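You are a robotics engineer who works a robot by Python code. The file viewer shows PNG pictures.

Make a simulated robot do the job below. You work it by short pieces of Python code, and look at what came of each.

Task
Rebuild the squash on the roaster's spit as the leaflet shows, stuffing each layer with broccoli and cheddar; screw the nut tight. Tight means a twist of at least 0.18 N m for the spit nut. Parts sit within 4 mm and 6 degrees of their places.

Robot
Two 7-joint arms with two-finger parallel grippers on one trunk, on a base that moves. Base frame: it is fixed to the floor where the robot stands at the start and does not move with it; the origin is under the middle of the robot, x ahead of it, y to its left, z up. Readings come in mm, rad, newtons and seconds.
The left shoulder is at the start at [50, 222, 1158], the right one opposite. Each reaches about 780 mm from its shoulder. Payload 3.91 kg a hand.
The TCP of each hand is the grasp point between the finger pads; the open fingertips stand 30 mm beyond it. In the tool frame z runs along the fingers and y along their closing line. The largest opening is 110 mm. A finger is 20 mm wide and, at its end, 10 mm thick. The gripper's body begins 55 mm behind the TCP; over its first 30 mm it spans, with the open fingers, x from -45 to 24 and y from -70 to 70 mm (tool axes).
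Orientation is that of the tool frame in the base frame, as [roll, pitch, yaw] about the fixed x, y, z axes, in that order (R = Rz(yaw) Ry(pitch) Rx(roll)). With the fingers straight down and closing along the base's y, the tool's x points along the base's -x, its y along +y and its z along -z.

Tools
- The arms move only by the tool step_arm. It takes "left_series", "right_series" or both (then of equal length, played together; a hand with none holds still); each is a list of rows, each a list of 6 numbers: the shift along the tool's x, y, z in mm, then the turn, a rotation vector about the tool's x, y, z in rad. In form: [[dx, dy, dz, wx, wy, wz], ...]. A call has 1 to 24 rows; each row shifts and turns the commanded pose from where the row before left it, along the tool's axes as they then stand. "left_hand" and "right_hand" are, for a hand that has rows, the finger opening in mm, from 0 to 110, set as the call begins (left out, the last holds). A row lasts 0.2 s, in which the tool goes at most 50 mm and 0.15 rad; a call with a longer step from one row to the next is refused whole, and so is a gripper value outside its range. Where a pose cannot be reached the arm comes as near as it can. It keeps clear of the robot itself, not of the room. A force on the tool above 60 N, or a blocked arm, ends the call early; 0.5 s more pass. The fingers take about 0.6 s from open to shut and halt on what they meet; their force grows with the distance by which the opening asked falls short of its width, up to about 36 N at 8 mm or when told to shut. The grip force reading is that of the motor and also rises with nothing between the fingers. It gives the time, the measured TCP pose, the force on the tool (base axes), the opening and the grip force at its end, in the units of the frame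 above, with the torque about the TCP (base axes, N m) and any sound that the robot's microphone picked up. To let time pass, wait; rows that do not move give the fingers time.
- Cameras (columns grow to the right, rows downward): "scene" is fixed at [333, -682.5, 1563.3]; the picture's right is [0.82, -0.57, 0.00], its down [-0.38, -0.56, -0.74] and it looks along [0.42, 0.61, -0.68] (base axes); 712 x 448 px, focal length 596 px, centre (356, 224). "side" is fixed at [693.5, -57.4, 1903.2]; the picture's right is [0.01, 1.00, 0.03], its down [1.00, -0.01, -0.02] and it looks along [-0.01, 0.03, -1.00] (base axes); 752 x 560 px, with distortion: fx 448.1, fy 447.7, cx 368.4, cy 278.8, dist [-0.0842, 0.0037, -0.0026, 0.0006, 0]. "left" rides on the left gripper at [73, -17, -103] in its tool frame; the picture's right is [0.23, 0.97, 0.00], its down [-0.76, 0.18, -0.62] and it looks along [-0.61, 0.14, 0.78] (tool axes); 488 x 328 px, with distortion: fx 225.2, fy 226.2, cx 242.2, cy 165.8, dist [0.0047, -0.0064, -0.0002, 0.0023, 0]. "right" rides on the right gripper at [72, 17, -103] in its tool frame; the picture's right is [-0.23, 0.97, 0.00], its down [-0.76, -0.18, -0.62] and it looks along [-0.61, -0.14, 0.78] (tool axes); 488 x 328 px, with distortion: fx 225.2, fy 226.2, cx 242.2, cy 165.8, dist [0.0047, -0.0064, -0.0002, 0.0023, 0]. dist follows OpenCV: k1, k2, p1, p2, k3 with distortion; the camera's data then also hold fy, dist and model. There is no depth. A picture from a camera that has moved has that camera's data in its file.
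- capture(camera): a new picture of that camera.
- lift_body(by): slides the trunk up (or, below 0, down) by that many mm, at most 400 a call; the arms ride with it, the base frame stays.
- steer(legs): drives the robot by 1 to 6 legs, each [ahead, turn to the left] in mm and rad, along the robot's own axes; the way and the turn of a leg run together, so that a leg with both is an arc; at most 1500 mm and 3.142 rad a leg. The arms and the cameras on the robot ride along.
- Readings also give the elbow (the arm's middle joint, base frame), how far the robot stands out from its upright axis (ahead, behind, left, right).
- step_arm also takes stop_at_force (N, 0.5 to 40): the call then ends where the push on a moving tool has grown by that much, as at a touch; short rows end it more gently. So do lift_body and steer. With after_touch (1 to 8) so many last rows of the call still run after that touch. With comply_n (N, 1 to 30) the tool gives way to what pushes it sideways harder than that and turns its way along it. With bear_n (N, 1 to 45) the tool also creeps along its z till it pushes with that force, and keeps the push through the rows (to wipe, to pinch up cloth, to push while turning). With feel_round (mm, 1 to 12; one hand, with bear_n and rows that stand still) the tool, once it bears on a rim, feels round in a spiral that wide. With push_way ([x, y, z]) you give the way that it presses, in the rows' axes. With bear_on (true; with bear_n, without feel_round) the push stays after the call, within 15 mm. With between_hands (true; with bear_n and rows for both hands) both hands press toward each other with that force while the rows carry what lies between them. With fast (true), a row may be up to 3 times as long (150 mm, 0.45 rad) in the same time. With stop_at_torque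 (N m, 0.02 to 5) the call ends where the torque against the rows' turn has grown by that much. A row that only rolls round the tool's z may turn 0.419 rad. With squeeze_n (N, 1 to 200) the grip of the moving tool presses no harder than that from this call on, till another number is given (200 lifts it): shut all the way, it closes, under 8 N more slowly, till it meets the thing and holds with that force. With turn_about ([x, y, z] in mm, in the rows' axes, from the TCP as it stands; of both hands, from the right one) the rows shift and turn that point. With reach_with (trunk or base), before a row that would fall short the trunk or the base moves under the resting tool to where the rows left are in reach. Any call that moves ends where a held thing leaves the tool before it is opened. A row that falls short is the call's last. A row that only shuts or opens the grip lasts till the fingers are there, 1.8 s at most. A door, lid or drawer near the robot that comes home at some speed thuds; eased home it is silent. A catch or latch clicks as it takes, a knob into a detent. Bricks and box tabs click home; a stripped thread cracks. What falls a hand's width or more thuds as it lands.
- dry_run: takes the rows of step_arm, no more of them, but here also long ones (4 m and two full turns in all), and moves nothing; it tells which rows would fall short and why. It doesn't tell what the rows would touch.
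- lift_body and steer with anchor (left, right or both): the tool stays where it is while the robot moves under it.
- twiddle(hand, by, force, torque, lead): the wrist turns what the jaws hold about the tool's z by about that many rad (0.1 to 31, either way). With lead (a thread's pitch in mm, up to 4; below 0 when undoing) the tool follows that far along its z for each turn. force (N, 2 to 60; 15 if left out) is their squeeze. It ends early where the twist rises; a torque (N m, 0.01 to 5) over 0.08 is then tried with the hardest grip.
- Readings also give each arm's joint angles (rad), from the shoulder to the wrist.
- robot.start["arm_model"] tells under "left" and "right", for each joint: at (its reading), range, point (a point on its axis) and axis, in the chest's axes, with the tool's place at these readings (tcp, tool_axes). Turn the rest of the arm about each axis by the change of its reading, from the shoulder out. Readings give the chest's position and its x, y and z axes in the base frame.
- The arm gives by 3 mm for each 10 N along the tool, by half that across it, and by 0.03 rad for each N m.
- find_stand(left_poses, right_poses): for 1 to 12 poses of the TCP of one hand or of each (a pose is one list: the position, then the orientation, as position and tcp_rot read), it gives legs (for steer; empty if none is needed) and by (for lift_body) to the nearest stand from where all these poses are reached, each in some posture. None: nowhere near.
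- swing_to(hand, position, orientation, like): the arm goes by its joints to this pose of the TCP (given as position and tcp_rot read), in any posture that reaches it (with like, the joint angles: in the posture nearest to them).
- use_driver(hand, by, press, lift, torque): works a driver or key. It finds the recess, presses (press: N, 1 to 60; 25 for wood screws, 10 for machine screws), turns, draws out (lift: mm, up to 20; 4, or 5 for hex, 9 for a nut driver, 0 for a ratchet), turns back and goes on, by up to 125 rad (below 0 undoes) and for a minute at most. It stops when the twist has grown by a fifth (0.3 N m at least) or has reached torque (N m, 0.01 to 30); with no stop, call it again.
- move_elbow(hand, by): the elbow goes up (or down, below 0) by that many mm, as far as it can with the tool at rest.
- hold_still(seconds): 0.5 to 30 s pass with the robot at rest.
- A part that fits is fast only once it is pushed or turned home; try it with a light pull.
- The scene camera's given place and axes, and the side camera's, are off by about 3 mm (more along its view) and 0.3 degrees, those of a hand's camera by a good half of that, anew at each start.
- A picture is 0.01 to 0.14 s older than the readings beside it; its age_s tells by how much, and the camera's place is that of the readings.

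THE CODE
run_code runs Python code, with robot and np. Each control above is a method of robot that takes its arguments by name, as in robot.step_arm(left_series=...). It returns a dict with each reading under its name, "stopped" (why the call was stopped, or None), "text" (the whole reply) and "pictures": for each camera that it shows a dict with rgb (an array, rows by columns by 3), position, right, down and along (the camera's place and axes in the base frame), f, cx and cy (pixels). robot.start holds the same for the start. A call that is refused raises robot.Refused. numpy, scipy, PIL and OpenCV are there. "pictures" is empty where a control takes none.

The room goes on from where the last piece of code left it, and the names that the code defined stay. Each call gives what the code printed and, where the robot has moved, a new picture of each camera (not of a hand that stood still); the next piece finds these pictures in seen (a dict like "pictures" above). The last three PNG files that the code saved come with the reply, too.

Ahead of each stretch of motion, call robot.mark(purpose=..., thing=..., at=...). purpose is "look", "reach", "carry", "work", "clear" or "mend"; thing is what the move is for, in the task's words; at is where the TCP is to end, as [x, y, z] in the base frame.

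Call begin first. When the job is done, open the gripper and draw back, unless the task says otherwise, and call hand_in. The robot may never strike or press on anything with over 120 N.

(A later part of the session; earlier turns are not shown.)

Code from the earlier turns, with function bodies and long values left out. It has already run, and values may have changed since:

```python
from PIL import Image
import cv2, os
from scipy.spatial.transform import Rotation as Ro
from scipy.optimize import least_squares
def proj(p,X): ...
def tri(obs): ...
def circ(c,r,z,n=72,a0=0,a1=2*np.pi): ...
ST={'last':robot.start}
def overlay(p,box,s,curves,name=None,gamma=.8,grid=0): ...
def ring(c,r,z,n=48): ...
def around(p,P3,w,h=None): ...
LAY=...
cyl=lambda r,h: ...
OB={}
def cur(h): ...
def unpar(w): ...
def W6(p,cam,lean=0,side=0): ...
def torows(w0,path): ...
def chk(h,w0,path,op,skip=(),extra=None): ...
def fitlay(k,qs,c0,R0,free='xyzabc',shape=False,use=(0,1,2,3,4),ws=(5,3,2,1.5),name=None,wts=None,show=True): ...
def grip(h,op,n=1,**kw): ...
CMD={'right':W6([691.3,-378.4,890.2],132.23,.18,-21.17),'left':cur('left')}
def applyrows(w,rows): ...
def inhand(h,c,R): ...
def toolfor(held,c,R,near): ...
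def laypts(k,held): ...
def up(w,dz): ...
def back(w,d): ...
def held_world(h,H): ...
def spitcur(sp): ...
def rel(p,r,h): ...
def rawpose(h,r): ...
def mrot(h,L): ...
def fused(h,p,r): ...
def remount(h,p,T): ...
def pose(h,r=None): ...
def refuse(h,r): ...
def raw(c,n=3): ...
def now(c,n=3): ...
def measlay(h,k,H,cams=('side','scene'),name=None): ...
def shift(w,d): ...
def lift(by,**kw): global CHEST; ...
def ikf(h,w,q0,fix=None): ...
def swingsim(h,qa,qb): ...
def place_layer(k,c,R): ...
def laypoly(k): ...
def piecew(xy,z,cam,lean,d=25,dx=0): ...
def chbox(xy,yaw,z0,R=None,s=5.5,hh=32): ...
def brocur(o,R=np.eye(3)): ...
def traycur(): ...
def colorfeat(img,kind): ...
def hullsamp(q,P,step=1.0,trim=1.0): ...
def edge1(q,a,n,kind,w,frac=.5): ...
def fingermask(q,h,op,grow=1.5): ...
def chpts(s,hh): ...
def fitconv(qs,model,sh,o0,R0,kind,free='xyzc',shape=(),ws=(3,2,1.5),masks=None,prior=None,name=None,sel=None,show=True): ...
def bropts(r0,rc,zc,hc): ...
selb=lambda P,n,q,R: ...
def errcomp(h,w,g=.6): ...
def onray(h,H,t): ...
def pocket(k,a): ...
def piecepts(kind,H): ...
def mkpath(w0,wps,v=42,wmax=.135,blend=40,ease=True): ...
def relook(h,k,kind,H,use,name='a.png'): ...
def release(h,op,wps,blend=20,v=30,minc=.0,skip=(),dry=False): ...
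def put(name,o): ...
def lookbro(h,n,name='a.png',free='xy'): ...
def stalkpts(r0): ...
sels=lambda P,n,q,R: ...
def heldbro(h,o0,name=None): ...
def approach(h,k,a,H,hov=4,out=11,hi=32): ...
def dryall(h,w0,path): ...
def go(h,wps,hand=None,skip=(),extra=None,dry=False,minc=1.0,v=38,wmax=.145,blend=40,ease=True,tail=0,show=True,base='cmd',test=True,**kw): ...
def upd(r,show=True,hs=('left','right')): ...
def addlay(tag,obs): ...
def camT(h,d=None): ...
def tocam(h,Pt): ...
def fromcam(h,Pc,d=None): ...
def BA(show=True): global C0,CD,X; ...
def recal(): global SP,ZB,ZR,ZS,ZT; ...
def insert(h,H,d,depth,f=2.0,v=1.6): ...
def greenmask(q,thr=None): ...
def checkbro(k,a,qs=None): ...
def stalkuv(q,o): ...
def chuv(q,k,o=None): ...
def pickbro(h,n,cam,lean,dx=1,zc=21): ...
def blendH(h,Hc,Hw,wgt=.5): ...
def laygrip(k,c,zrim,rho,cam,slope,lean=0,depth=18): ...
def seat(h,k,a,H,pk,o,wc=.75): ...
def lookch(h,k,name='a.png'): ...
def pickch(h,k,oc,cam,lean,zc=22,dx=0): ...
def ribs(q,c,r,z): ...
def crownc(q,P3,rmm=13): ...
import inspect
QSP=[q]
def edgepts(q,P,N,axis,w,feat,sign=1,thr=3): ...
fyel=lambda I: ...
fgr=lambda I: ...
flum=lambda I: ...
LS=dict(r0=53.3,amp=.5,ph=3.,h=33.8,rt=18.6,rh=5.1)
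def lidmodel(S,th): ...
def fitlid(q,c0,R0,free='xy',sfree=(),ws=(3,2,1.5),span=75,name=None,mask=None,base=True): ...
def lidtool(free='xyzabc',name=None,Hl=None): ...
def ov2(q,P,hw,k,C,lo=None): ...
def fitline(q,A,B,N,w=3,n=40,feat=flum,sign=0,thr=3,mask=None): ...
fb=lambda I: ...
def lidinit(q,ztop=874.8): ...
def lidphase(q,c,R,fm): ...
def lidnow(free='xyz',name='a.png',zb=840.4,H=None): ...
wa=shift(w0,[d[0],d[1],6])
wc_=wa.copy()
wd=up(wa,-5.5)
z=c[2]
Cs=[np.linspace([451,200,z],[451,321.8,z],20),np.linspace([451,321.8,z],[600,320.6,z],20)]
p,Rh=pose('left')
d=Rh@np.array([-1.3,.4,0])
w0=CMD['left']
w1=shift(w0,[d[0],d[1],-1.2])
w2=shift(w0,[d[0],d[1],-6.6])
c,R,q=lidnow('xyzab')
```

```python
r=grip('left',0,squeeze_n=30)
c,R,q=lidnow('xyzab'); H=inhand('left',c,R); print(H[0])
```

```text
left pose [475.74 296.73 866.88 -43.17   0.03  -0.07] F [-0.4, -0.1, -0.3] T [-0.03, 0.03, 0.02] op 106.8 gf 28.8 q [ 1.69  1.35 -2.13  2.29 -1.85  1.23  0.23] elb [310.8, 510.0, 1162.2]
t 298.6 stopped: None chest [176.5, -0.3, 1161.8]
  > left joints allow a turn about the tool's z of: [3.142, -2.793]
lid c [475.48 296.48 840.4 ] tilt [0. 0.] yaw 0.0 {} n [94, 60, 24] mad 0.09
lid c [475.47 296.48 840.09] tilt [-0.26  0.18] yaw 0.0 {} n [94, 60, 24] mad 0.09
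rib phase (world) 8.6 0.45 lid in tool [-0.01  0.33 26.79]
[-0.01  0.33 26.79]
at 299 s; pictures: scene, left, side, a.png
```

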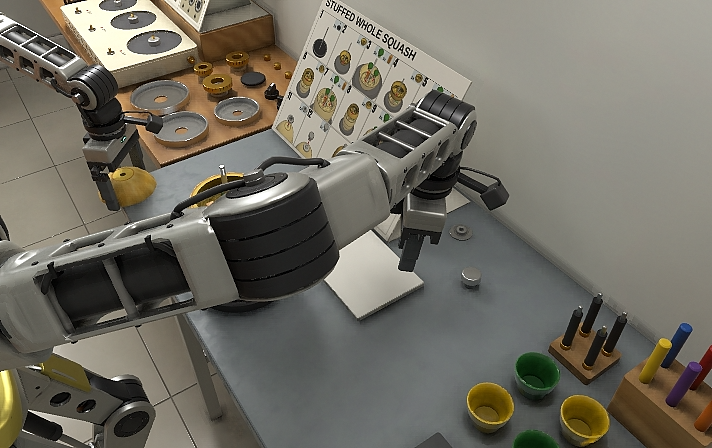

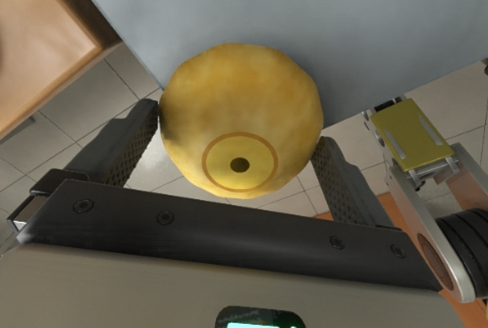

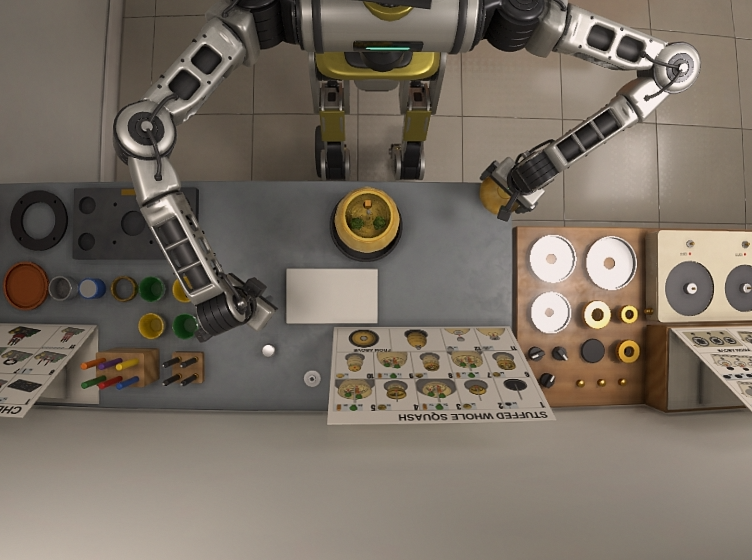

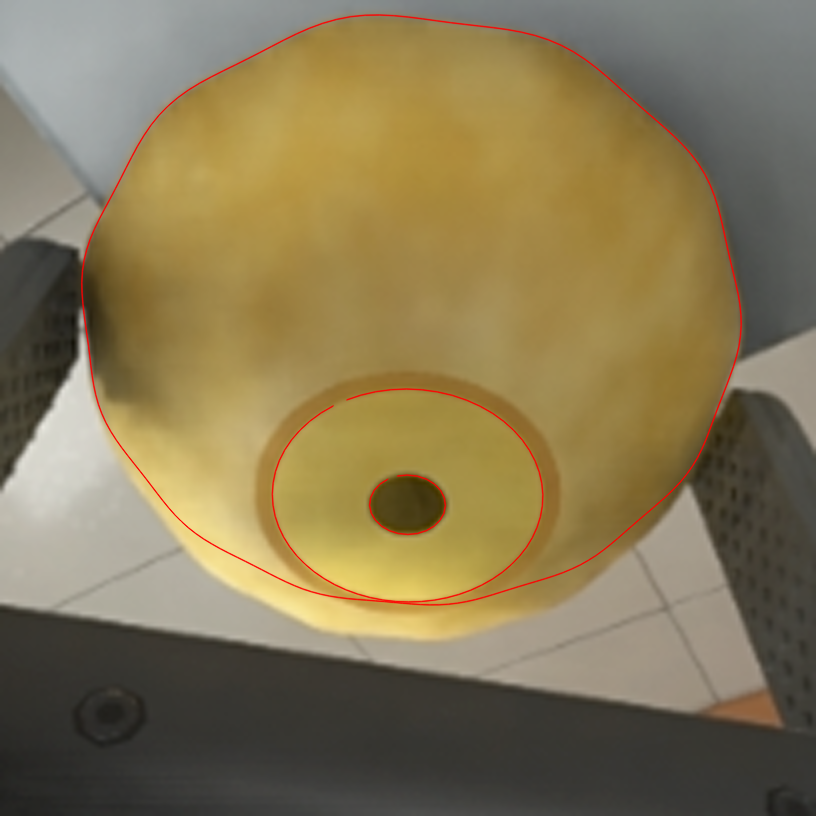

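```python
robot.mark(purpose='carry',thing='squash lid',at=[555.2,-32.4,1038.])
w0=CMD['left']
r=go('left',[up(w0,7),shift(w0,[10,-10,10])],v=4,blend=2,skip=('lid','table'),tail=2)
c,R,q=lidnow('xyzab',H=H); H1=inhand('left',c,R); print(H1[0],np.degrees(Ro.from_matrix(H1[1]@H[1].T).as_rotvec()))
```

```text
8 rows; clearance [('leaflet', (239.3, 5)), ('tray', (264.9, 5)), ('arm', (272.4, 5))]
left pose [486.02 286.24 876.8  -43.17   0.06  -0.07] F [0.3, 1.1, -2.1] T [-0.02, 0.02, -0.01] op 106.8 gf 29.0 q [ 1.7   1.3  -2.1   2.28 -1.81  1.25  0.25] elb [322.5, 502.6, 1164.3]
t 300.3 stopped: None chest [176.5, -0.3, 1161.8]
  > left joints allow a turn about the tool's z of: [3.316, -2.618]
   to goal [ 1.25 -0.15 -0.2   0.03  0.06 -0.07]  to cmd [ 1.25 -0.15 -0.2   0.03  0.06 -0.07]
lid c [485.81 285.95 850.  ] tilt [-0.24  0.16] yaw -0.0 {} n [94, 60, 24] mad 0.09
lid c [485.84 285.93 850.09] tilt [-0.3   0.21] yaw -0.0 {} n [94, 60, 24] mad 0.09
rib phase (world) 8.5 0.46 lid in tool [ 0.11  0.31 26.71]
[ 0.11  0.31 26.71] [0.01 0.08 0.  ]
at 300 s; pictures: scene, left, side, a.png
```

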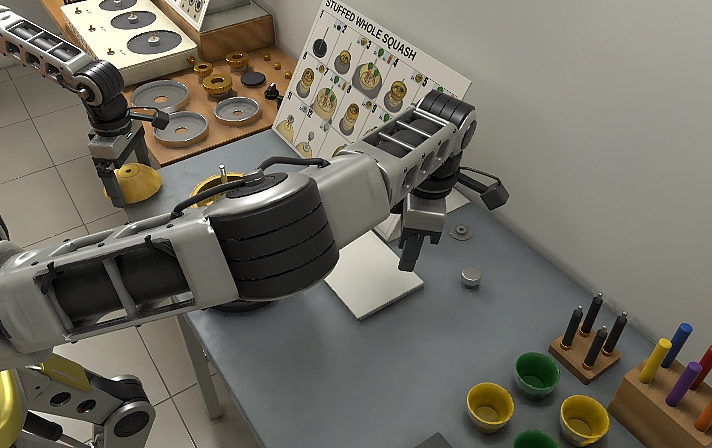

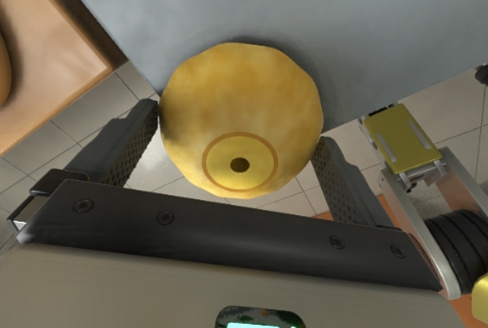

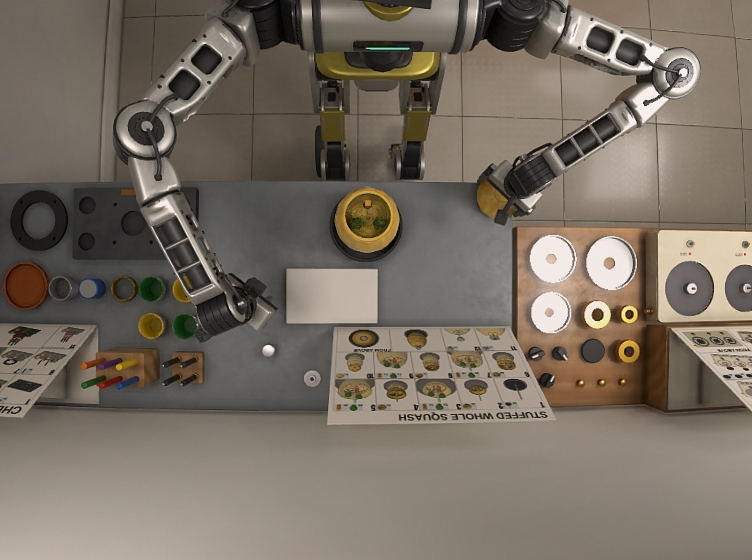

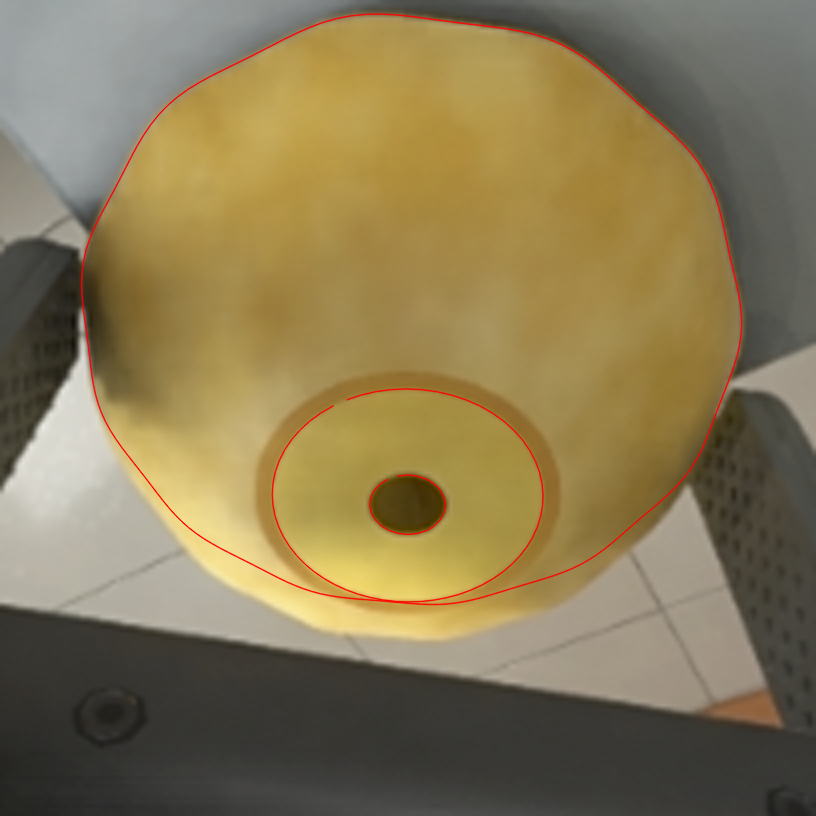

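```python
H=(np.array([0.05,0.32,26.75]),H1[1]); del OB['lid']
ex=H[0]+np.vstack([circ((0,0),r_,0,int(8+r_)) for r_ in (8,16,24,32,40,47,53.8)])@H[1].T
ZS=1063.0; OB['spit']=(OB['spit'][0],cyl(4.5,ZS-OB['spit'][0][2]))
SPT=np.array([555.1,-32.4])
camL=cur('left')[3]-8.55+30
wP=W6([SPT[0],SPT[1],ZS+5+26.75],camL,0,0); R_=unpar(wP)[1]; wP[:2]-=(R_@H[0])[:2]; print(wP)
w0=CMD['left']
wps=[W6([530,215,940],-38),W6([555,110,1112],-26),up(wP,18),wP]
r=go('left',wps,v=28,blend=[50,60,12],extra=ex,tail=1,minc=4)
c,R,q=lidnow('xyzab',H=H); H1=inhand('left',c,R); print(H1[0],np.degrees(Ro.from_matrix(H1[1]@H[1].T).as_rotvec()))
```

```text
[ 555.17  -32.08 1094.75  -21.72    0.      0.  ]
21 rows; clearance [('spit', (5.9, 19)), ('table', (12.1, 0)), ('arm', (153.0, 19)), ('tray', (204.3, 6)), ('leaflet', (225.6, 4))]
left pose [ 556.19  -30.89 1094.57  -21.92    0.17   -0.06] F [-0.9, 0.6, -2.2] T [-0.02, 0.02, -0.01] op 106.8 gf 28.7 q [ 2.05  0.16 -1.7   1.61 -1.1   1.5   1.02] elb [491.7, 247.0, 1297.8]
t 304.8 stopped: None chest [178.5, 0.4, 1160.8]
  > left joints allow a turn about the tool's z of: [4.014, -2.618]
   to goal [ 1.02  1.19 -0.18 -0.2   0.17 -0.06]  to cmd [ 1.02  1.19 -0.18 -0.2   0.17 -0.06]
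lid c [ 556.11  -31.21 1067.82] tilt [-0.26  0.03] yaw 21.2 {} n [56, 60, 24] mad 0.09
lid c [ 556.16  -31.19 1067.85] tilt [-0.34 -0.03] yaw 21.2 {} n [53, 60, 24] mad 0.09
rib phase (world) 0.7 0.49 lid in tool [ 0.16  0.26 26.71]
[ 0.16  0.26 26.71] [ 0.09  0.05 -0.  ]
at 305 s; pictures: scene, left, side, a.png
```

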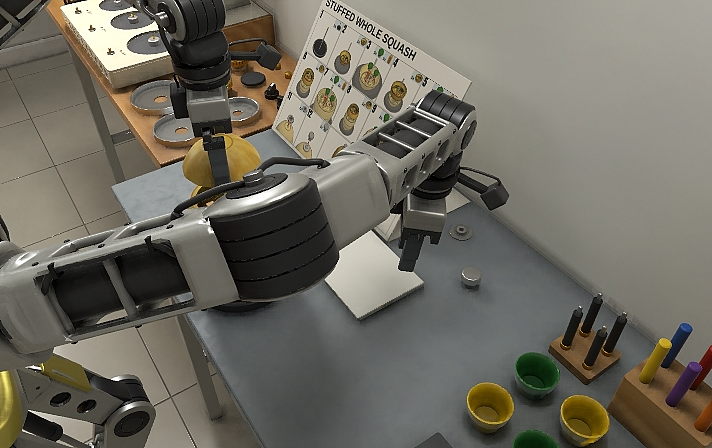

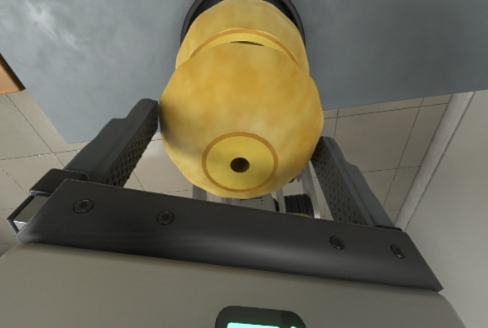

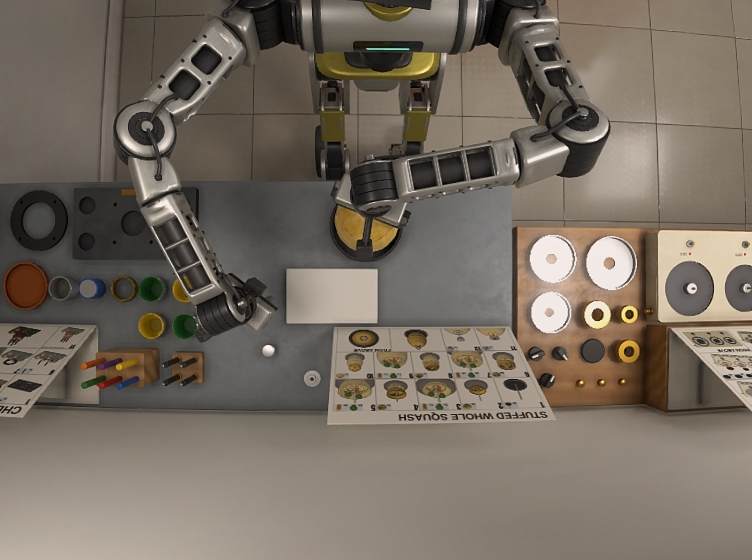

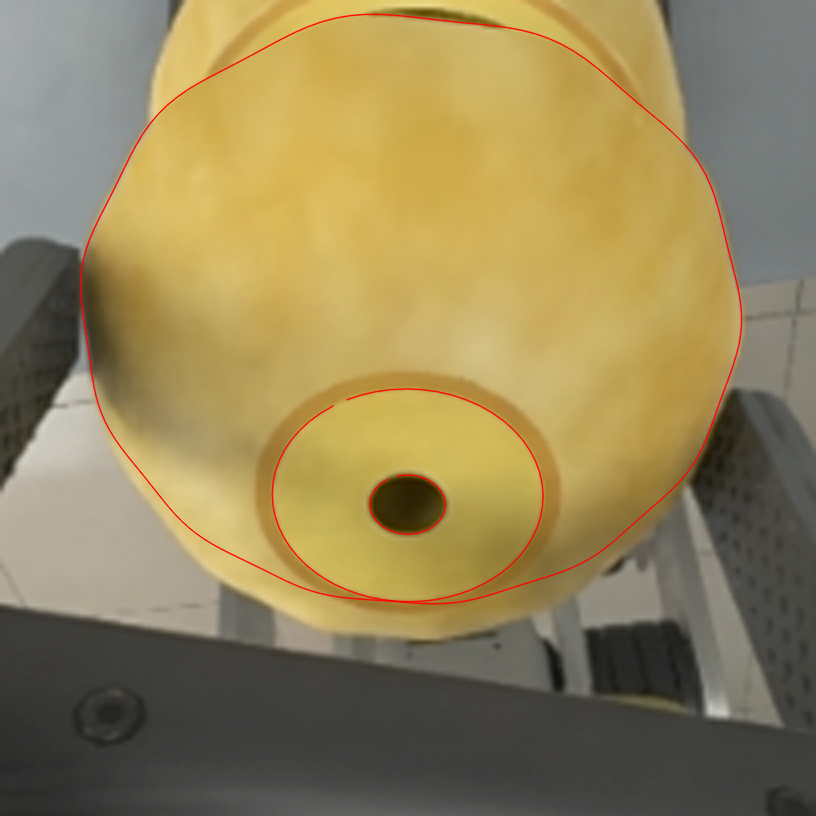

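```python
def arcfit(q,c0,circs,a0,span,free='xy',ws=(3,2,1.5),rfree=False,mask=None):
    "circs: (r,z,feat,sign); horizontal circles about c0"
    c=np.array(c0,float); rs=np.array([x[0] for x in circs],float); m=np.array([f in free for f in 'xyz']); nm=m.sum()
    for w in ws:
        D=[]
        for (r_,z_,f,sg,sp),rr in zip([x if len(x)==5 else (*x,span) for x in circs],rs):
            th=np.radians(a0+np.linspace(-sp,sp,max(12,int(sp*r_/50)))); U=np.c_[np.cos(th),np.sin(th),0*th]
            e,n,ok=edgepts(q,c+U*rr+[0,0,z_],U,np.array([0,0,1.]),w,f,sg)
            if mask is not None: ij=np.clip(np.round(e).astype(int),0,[mask.shape[1]-1,mask.shape[0]-1]); ok&=~mask[ij[:,1],ij[:,0]]
            D.append((U,z_,e,n,ok))
        def res(v):
            x=np.zeros(3); x[m]=v[:nm]; r2=rs+(v[nm:] if rfree else 0)
            return np.concatenate([((proj(q,c+x+U*rr+[0,0,z_])-e)*n).sum(1)[ok] for (U,z_,e,n,ok),rr in zip(D,r2)])
        o=least_squares(res,np.zeros(nm+(len(rs) if rfree else 0)),loss='cauchy',f_scale=.3); c[m]+=o.x[:nm]
        if rfree: rs=rs+o.x[nm:]
    print('arc c',c,'r',rs,'n',[int(d[4].sum()) for d in D],'mad',np.median(abs(o.fun)).round(2)); return c,rs
qq=QSP[0]; c4,_,_=fitlay(4,[qq],*LAY[4]['pose'],'xyzc',ws=(3,2,1.5))
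_,rb=arcfit(qq,c4,[(45.3,24.98,fgr,1),(51,24.98,fgr,-1)],120,170,free='',rfree=True,ws=(2,1.5))
cL4=np.array([555.35,-32.15,985.5])
c4,_=arcfit(q,cL4,[(rb[0],24.98,fgr,1,14),(rb[1],24.98,fgr,-1,45)],-30,45,free='xy',ws=(1.5,1.5))
Image.fromarray(overlay(q,(160,0,330,90),8,[ring(c4,rb[0],c4[2]+24.98),ring(c4,rb[1],c4[2]+24.98)])).save('a.png')
print('lid - L4',(c-c4))
qc=now('scene',6); qs=now('side',6)
T=[]
for qq,hw in ((qc,50),(qs,42)):
    C=[c+P@R.T for P,_,_,_ in lidmodel(LS,np.radians(np.arange(0,361,2.)))]
    T.append(cv2.resize(overlay(qq,around(qq,c,hw),10,C),(900,900)))
Image.fromarray(np.hstack(T)).save('b.png')
```

```text
L4 c [555.22 -31.7  984.94] tilt(deg x,y) [0. 0.] yaw 59.8 shape [45.29 24.98  8.8 ] n [92] mad 0.09
arc c [555.22 -31.7  984.94] r [45.29 50.44] n [113, 112] mad 0.09
arc c [554.91 -31.79 985.5 ] r [45.29 50.44] n [8, 39] mad 0.09
lid - L4 [ 1.24  0.59 82.35]
at 305 s; pictures: a.png, b.png
```

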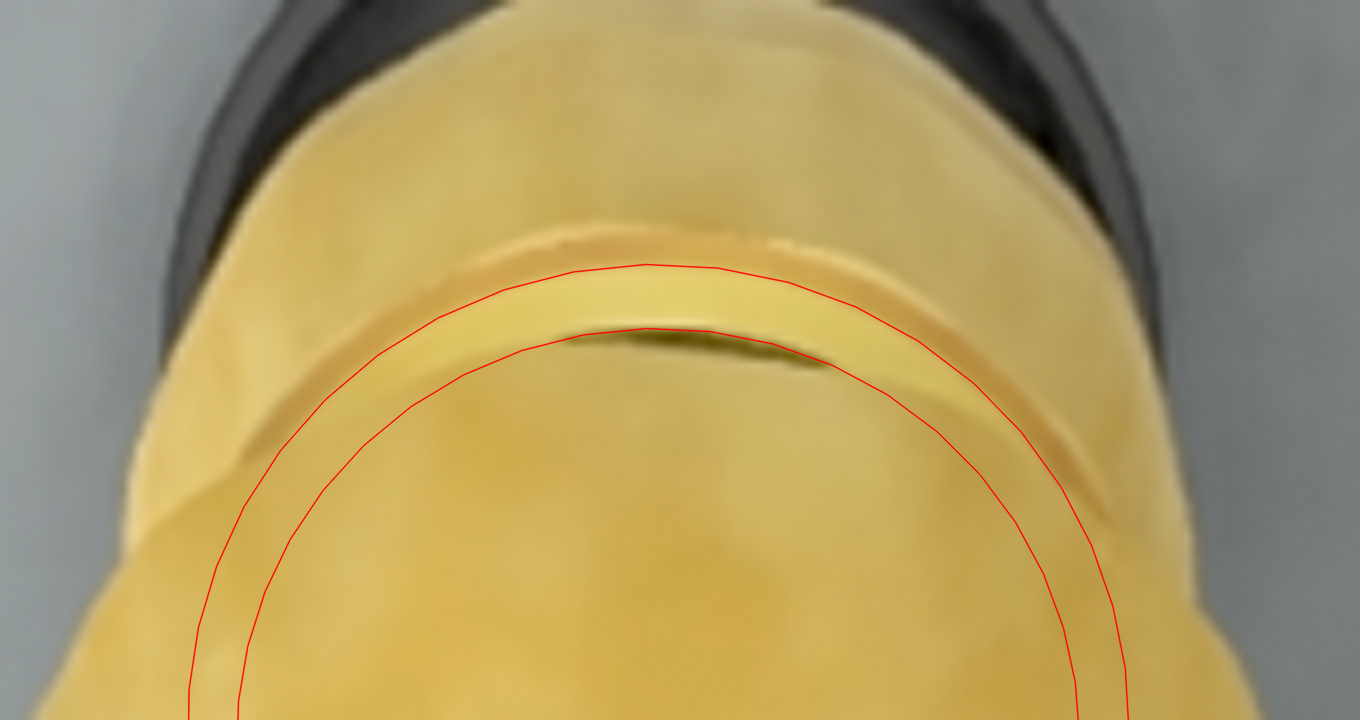

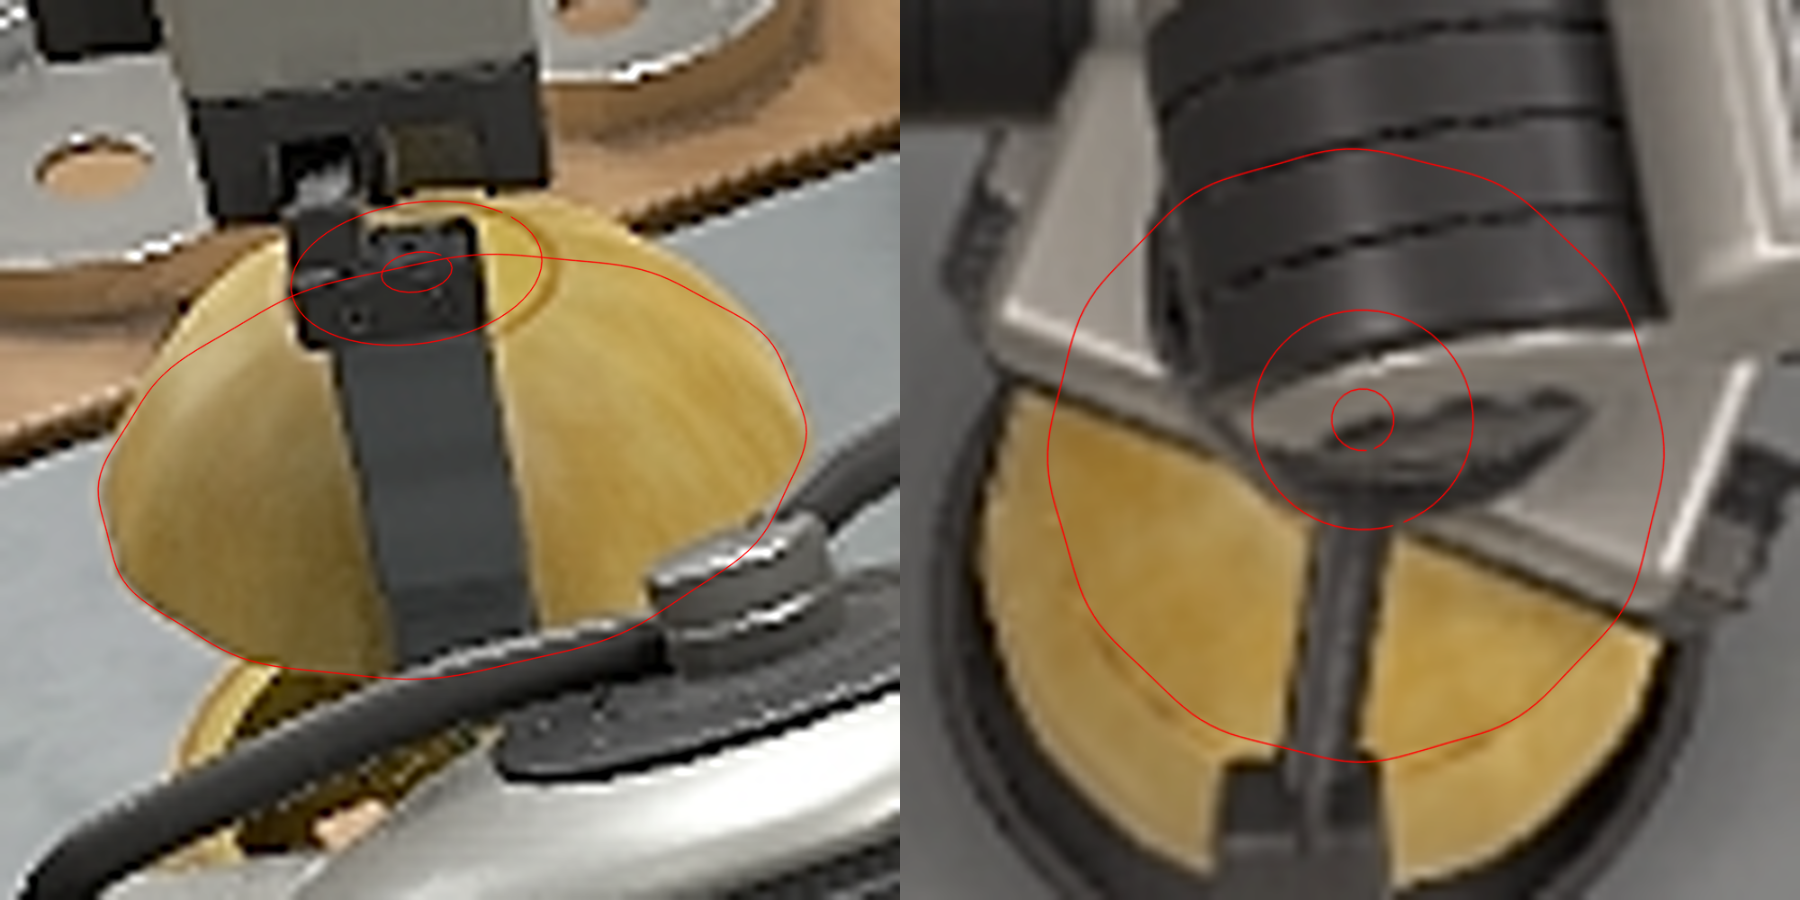

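```python
w1=shift(CMD['left'],[-1.1,-.9,-1.5])
r=go('left',[w1,up(w1,-17)],v=2.2,blend=.5,skip=('spit',),stop_at_force=2.5)
c,R,q=lidnow('xyzab',H=H); H1=inhand('left',c,R); print(H1[0],np.degrees(Ro.from_matrix(H1[1]@H[1].T).as_rotvec()))
```

```text
9 rows; clearance [('L4', (35.7, 8)), ('arm', (137.9, 8)), ('table', (205.7, 8)), ('tray', (209.1, 8)), ('leaflet', (269.6, 8))]
left pose [ 555.39  -32.77 1076.01  -21.91    0.15   -0.07] F [0.3, 0.6, -2.4] T [-0.04, 0.0, -0.04] op 106.8 gf 29.2 q [ 2.02  0.16 -1.73  1.64 -1.13  1.47  1.04] elb [496.6, 249.5, 1289.6]
t 307.1 stopped: None chest [178.5, 0.3, 1160.8]
  > left joints allow a turn about the tool's z of: [4.014, -2.618]
   to goal [ 1.32  0.22 -0.24 -0.19  0.15 -0.07]  to cmd [ 1.32  0.22 -0.24 -0.19  0.15 -0.07]
lid c [ 555.32  -33.1  1049.26] tilt [-0.27  0.05] yaw 21.3 {} n [60, 60, 24] mad 0.12
lid c [ 555.43  -33.05 1049.34] tilt [-0.4  -0.06] yaw 21.3 {} n [60, 60, 24] mad 0.11
rib phase (world) 0.8 0.6 lid in tool [ 0.21  0.22 26.67]
[ 0.21  0.22 26.67] [ 0.16  0.08 -0.  ]
at 307 s; pictures: scene, left, side, a.png
```

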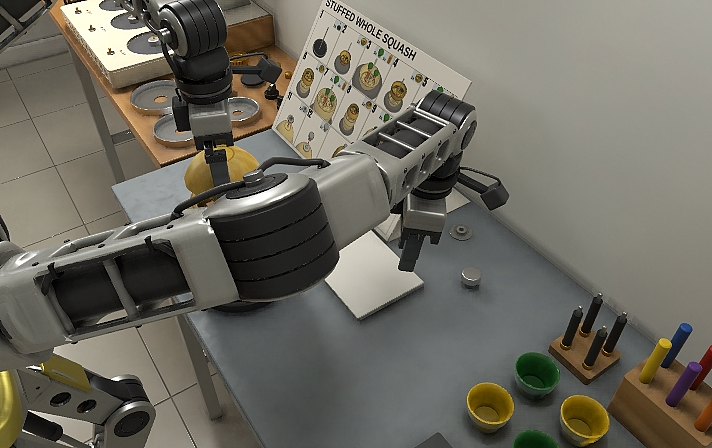

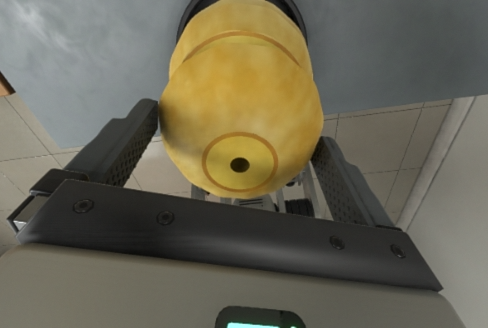

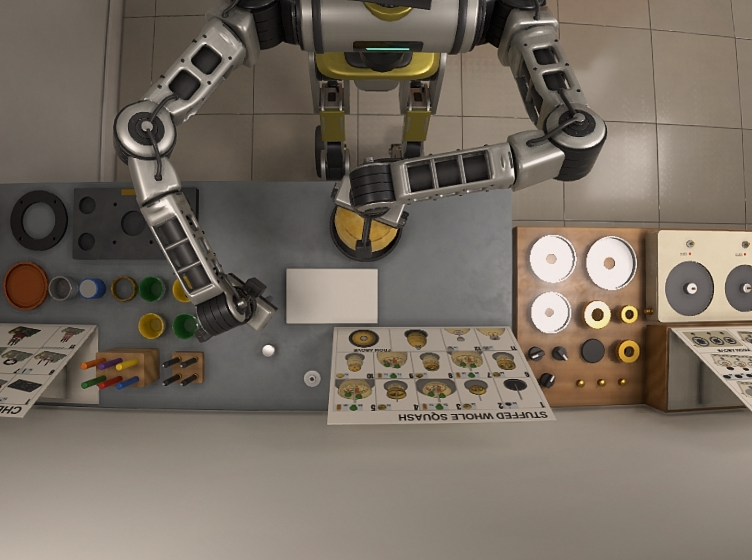

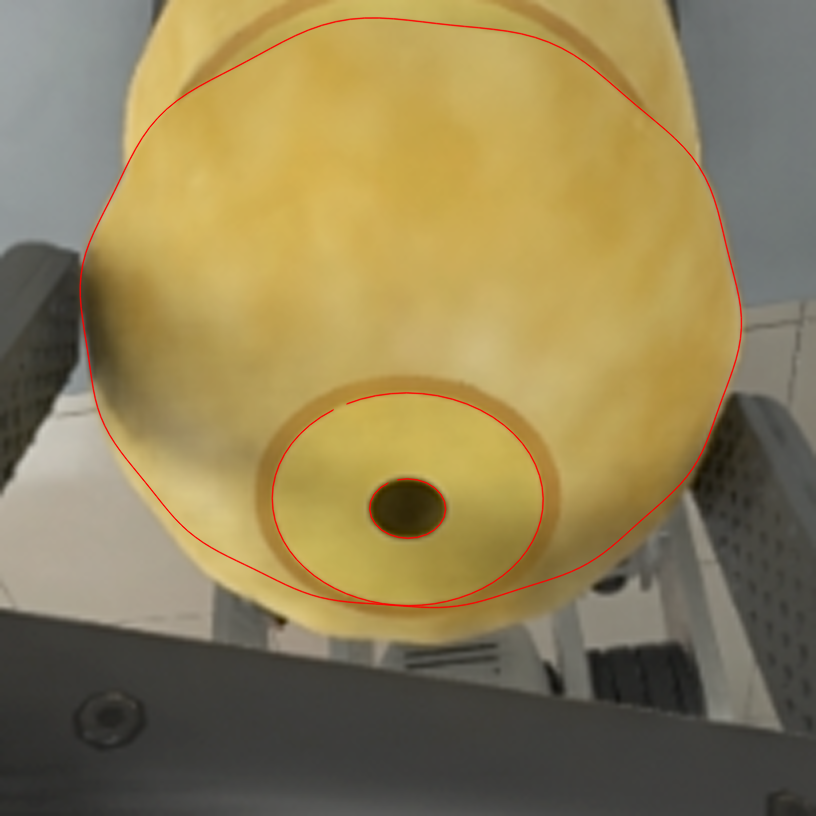

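```python
w0=CMD['left']; dz=1010.5-c[2]; print(dz)
wa=shift(w0,[0,.3,dz+7]); wb=shift(w0,[0,.3,dz])
path=np.vstack([mkpath(w0,[wa],v=4.6,ease=False),mkpath(wa,[wb],v=1.3,ease=False)]); rows=torows(w0,path); print(len(rows))
r=upd(robot.step_arm(left_series=rows,stop_at_force=3.),True,('left',)); CMD['left']=cur('left') if r['stopped'] else applyrows(w0,rows)
c,R,q=lidnow('xyzab',H=H); H1=inhand('left',c,R); print(H1[0],np.degrees(Ro.from_matrix(H1[1]@H[1].T).as_rotvec()))
Image.fromarray(overlay(q,(110,0,380,220),5,[])).save('a.png')
```

```text
-38.83619501207659
13
left pose [ 555.61  -33.21 1039.79  -21.89    0.12   -0.09] F [0.0, -0.6, 1.3] T [0.01, -0.07, 0.03] op 106.8 gf 29.3 q [ 1.97  0.15 -1.78  1.67 -1.19  1.4   1.06] elb [502.2, 248.5, 1271.3]
t 309.9 stopped: None chest [178.3, 0.4, 1160.8]
  > left joints allow a turn about the tool's z of: [4.014, -2.618]
lid c [ 555.5   -33.56 1013.04] tilt [-0.29  0.08] yaw 21.3 {} n [27, 57, 19] mad 0.14
lid c [ 555.44  -33.55 1013.01] tilt [-0.21  0.06] yaw 21.3 {} n [25, 57, 17] mad 0.11
rib phase (world) -0.3 0.52 lid in tool [ 0.03  0.34 26.78]
[ 0.03  0.34 26.78] [-0.02 -0.08 -0.  ]
at 310 s; pictures: scene, left, side, a.png
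```

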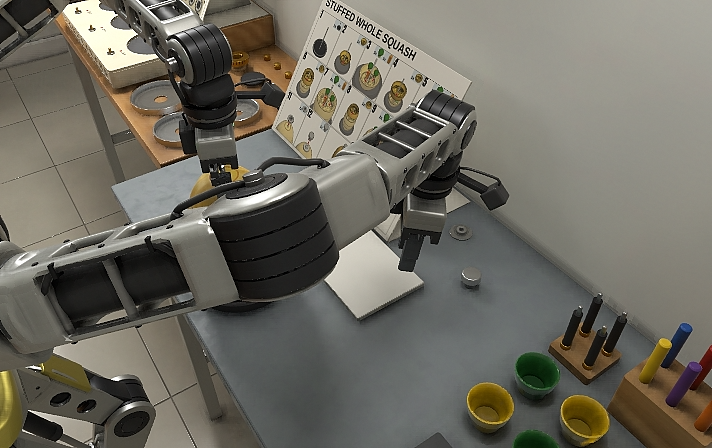

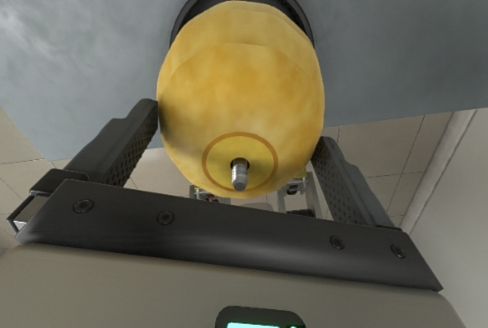

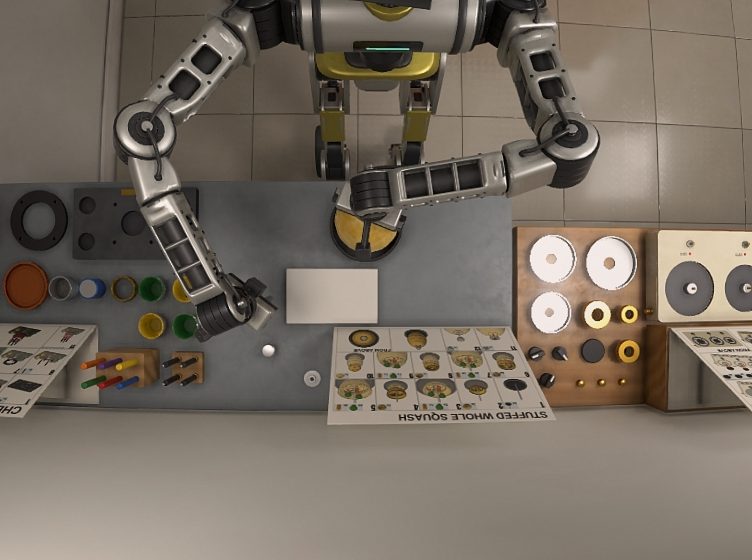

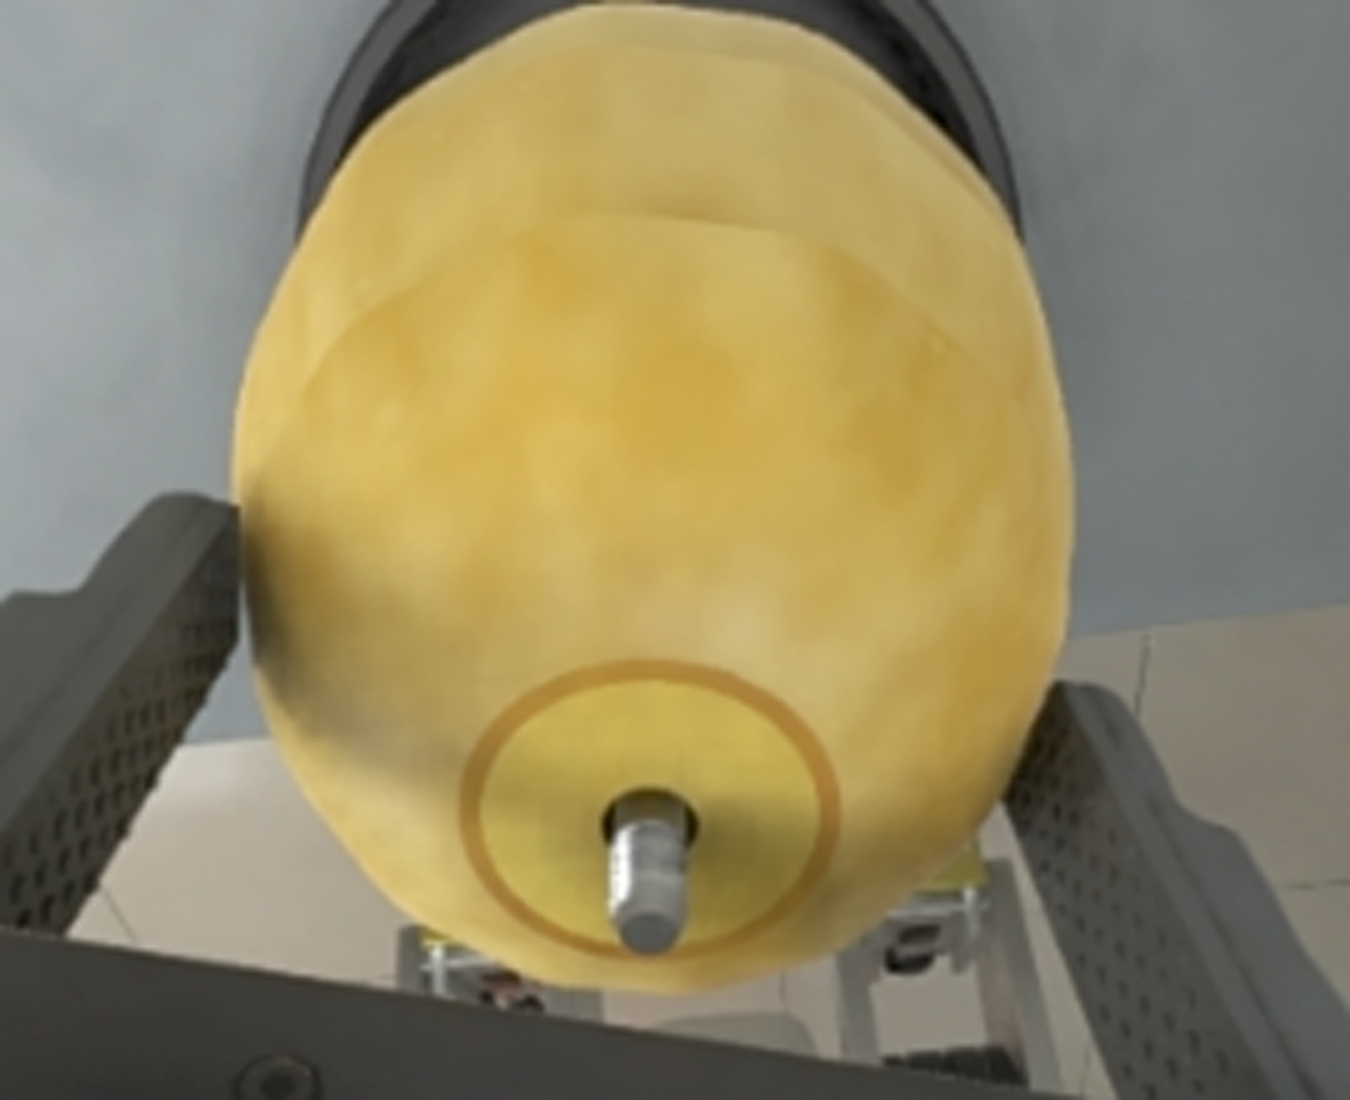

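```python
OB['lid']=(np.array([555.3,-32.6,1010.5]),np.array([[0,0],[53.5,0],[50.65,6.8],[46.77,13.6],[41.1,20.4],[32.92,27.2],[21.5,34.4],[0,34.4]]))
w0=CMD['left']; wE=W6([535,190,1075],-15)
robot.mark(purpose='clear',thing='squash lid',at=list(map(float,wE[:3])))
path=mkpath(up(w0,1.2),[up(w0,74),W6([548,70,1114],-19),wE],v=34,blend=[16,40])
print(chk('left',up(w0,3),path,110)); print(dryall('left',w0,path))
rows=torows(w0,np.vstack([w0,w0,up(w0,1.2),path]))
r=upd(robot.step_arm(left_series=rows,left_hand=110.),True,('left',)); CMD['left']=cur('left') if r['stopped'] else applyrows(w0,rows)
qc=now('scene',6); qs=now('side',6); LS['ph']=0.
cl,Rl,_=fitlid(qs,OB['lid'][0],np.eye(3),'xy',ws=(2,1.5),base=False)
T=[]
for qq,hw in ((qc,50),(qs,42)):
    C=[cl+P for P,_,_,_ in lidmodel(LS,np.radians(np.arange(0,361,2.)))]
    T.append(cv2.resize(overlay(qq,around(qq,cl,hw),10,C),(900,900)))
Image.fromarray(np.hstack(T)).save('b.png')
```

```text
[('lid', (4.9, 0)), ('L4', (9.9, 0)), ('spit', (22.1, 4)), ('b1p', (26.2, 0)), ('b3p', (37.1, 0))]
every row is in reach
left pose [ 537.48  190.1  1075.73  -15.15    0.08   -0.16] F [0.8, -0.2, 0.0] T [0.01, -0.02, 0.02] op 110.1 gf 0.0 q [ 2.09  0.91 -1.8   2.09 -1.2   1.58  0.88] elb [399.6, 446.3, 1255.9]
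t 313.3 stopped: None chest [178.3, 0.5, 1161.1]
  > left joints allow a turn about the tool's z of: [3.84, -2.269]
lid c [ 556.23  -32.68 1010.5 ] tilt [0. 0.] yaw 0.0 {} n [0, 60, 22] mad 0.23
at 313 s; pictures: scene, left, side, b.png
```

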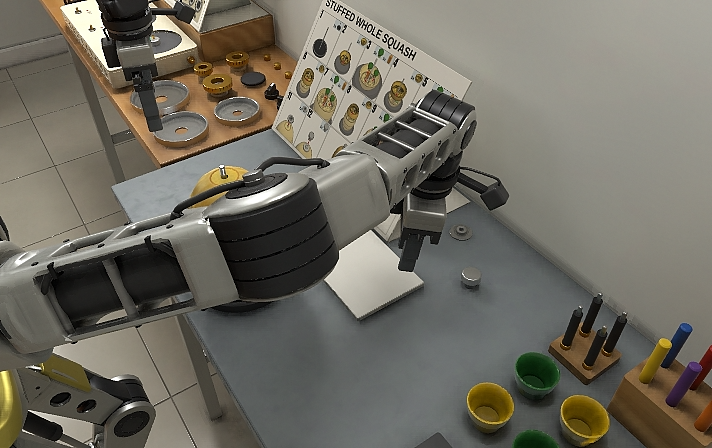

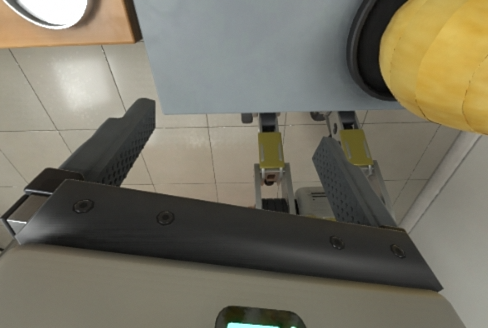

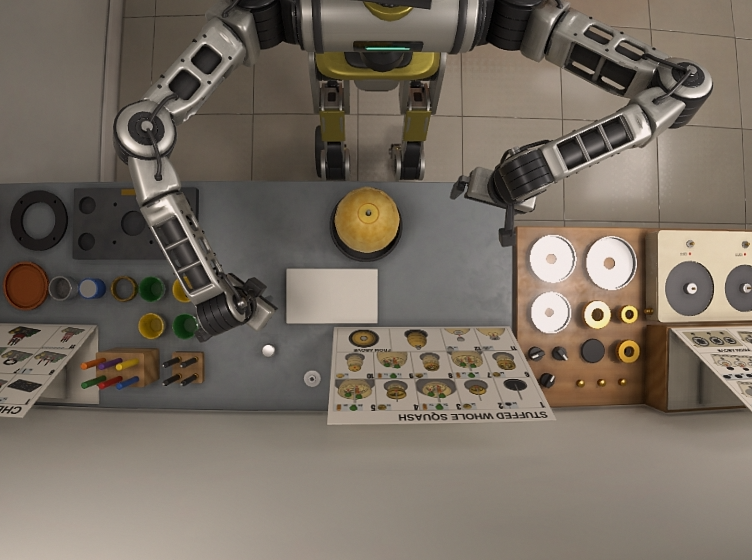

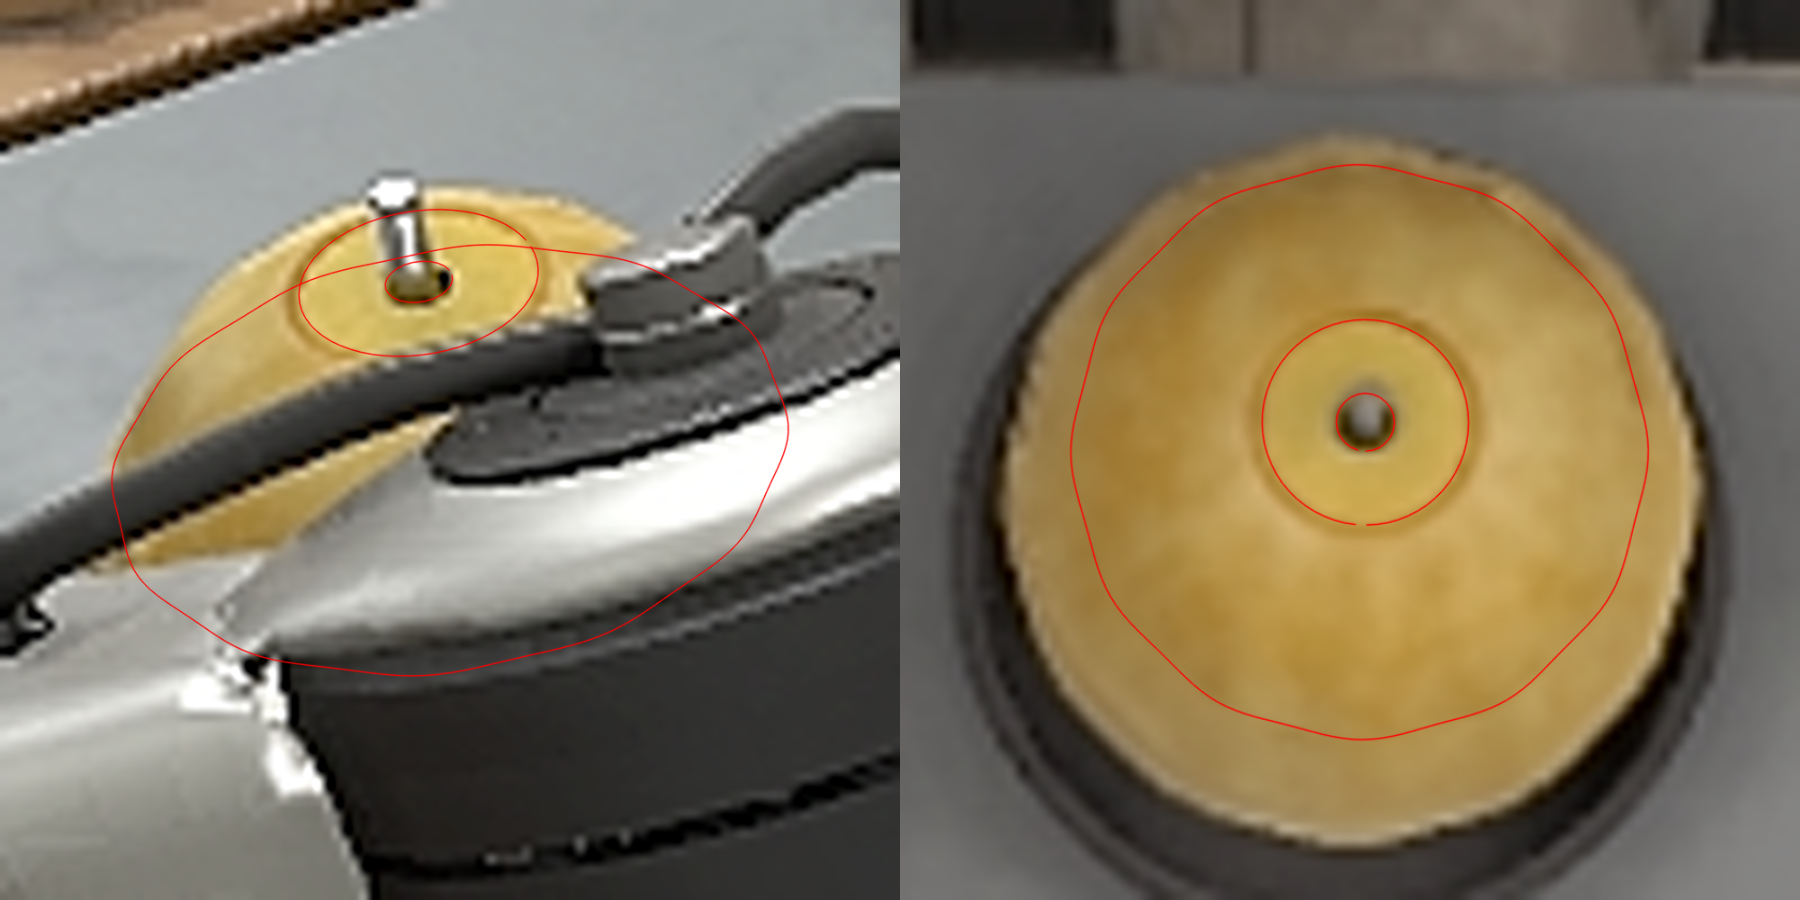

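```python
OB['lid']=(np.array([555.8,-32.6,1010.5]),OB['lid'][1])
ql=now('left',6)
Image.fromarray(np.hstack([overlay(ql,(230,95,390,225),6,[]),overlay(qs,(290,55,450,185),6,[])])).save('a.png')
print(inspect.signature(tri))
print(ST['last']['text'])
```

```text
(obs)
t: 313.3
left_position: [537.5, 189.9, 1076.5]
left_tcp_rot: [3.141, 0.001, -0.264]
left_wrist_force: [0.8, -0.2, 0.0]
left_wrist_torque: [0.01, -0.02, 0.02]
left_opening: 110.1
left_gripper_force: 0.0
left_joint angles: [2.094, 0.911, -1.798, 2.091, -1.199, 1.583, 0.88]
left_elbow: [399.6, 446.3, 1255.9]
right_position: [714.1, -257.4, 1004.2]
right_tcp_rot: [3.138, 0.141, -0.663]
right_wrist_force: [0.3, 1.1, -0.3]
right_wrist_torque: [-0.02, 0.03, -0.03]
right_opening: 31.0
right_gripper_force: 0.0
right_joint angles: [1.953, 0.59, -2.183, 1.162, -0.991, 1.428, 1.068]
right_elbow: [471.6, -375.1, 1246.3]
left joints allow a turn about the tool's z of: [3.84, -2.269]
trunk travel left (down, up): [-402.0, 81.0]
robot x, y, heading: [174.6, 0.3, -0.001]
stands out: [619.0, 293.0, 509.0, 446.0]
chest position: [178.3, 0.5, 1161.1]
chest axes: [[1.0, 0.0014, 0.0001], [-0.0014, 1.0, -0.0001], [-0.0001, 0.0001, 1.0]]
at 313 s; pictures: a.png
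```

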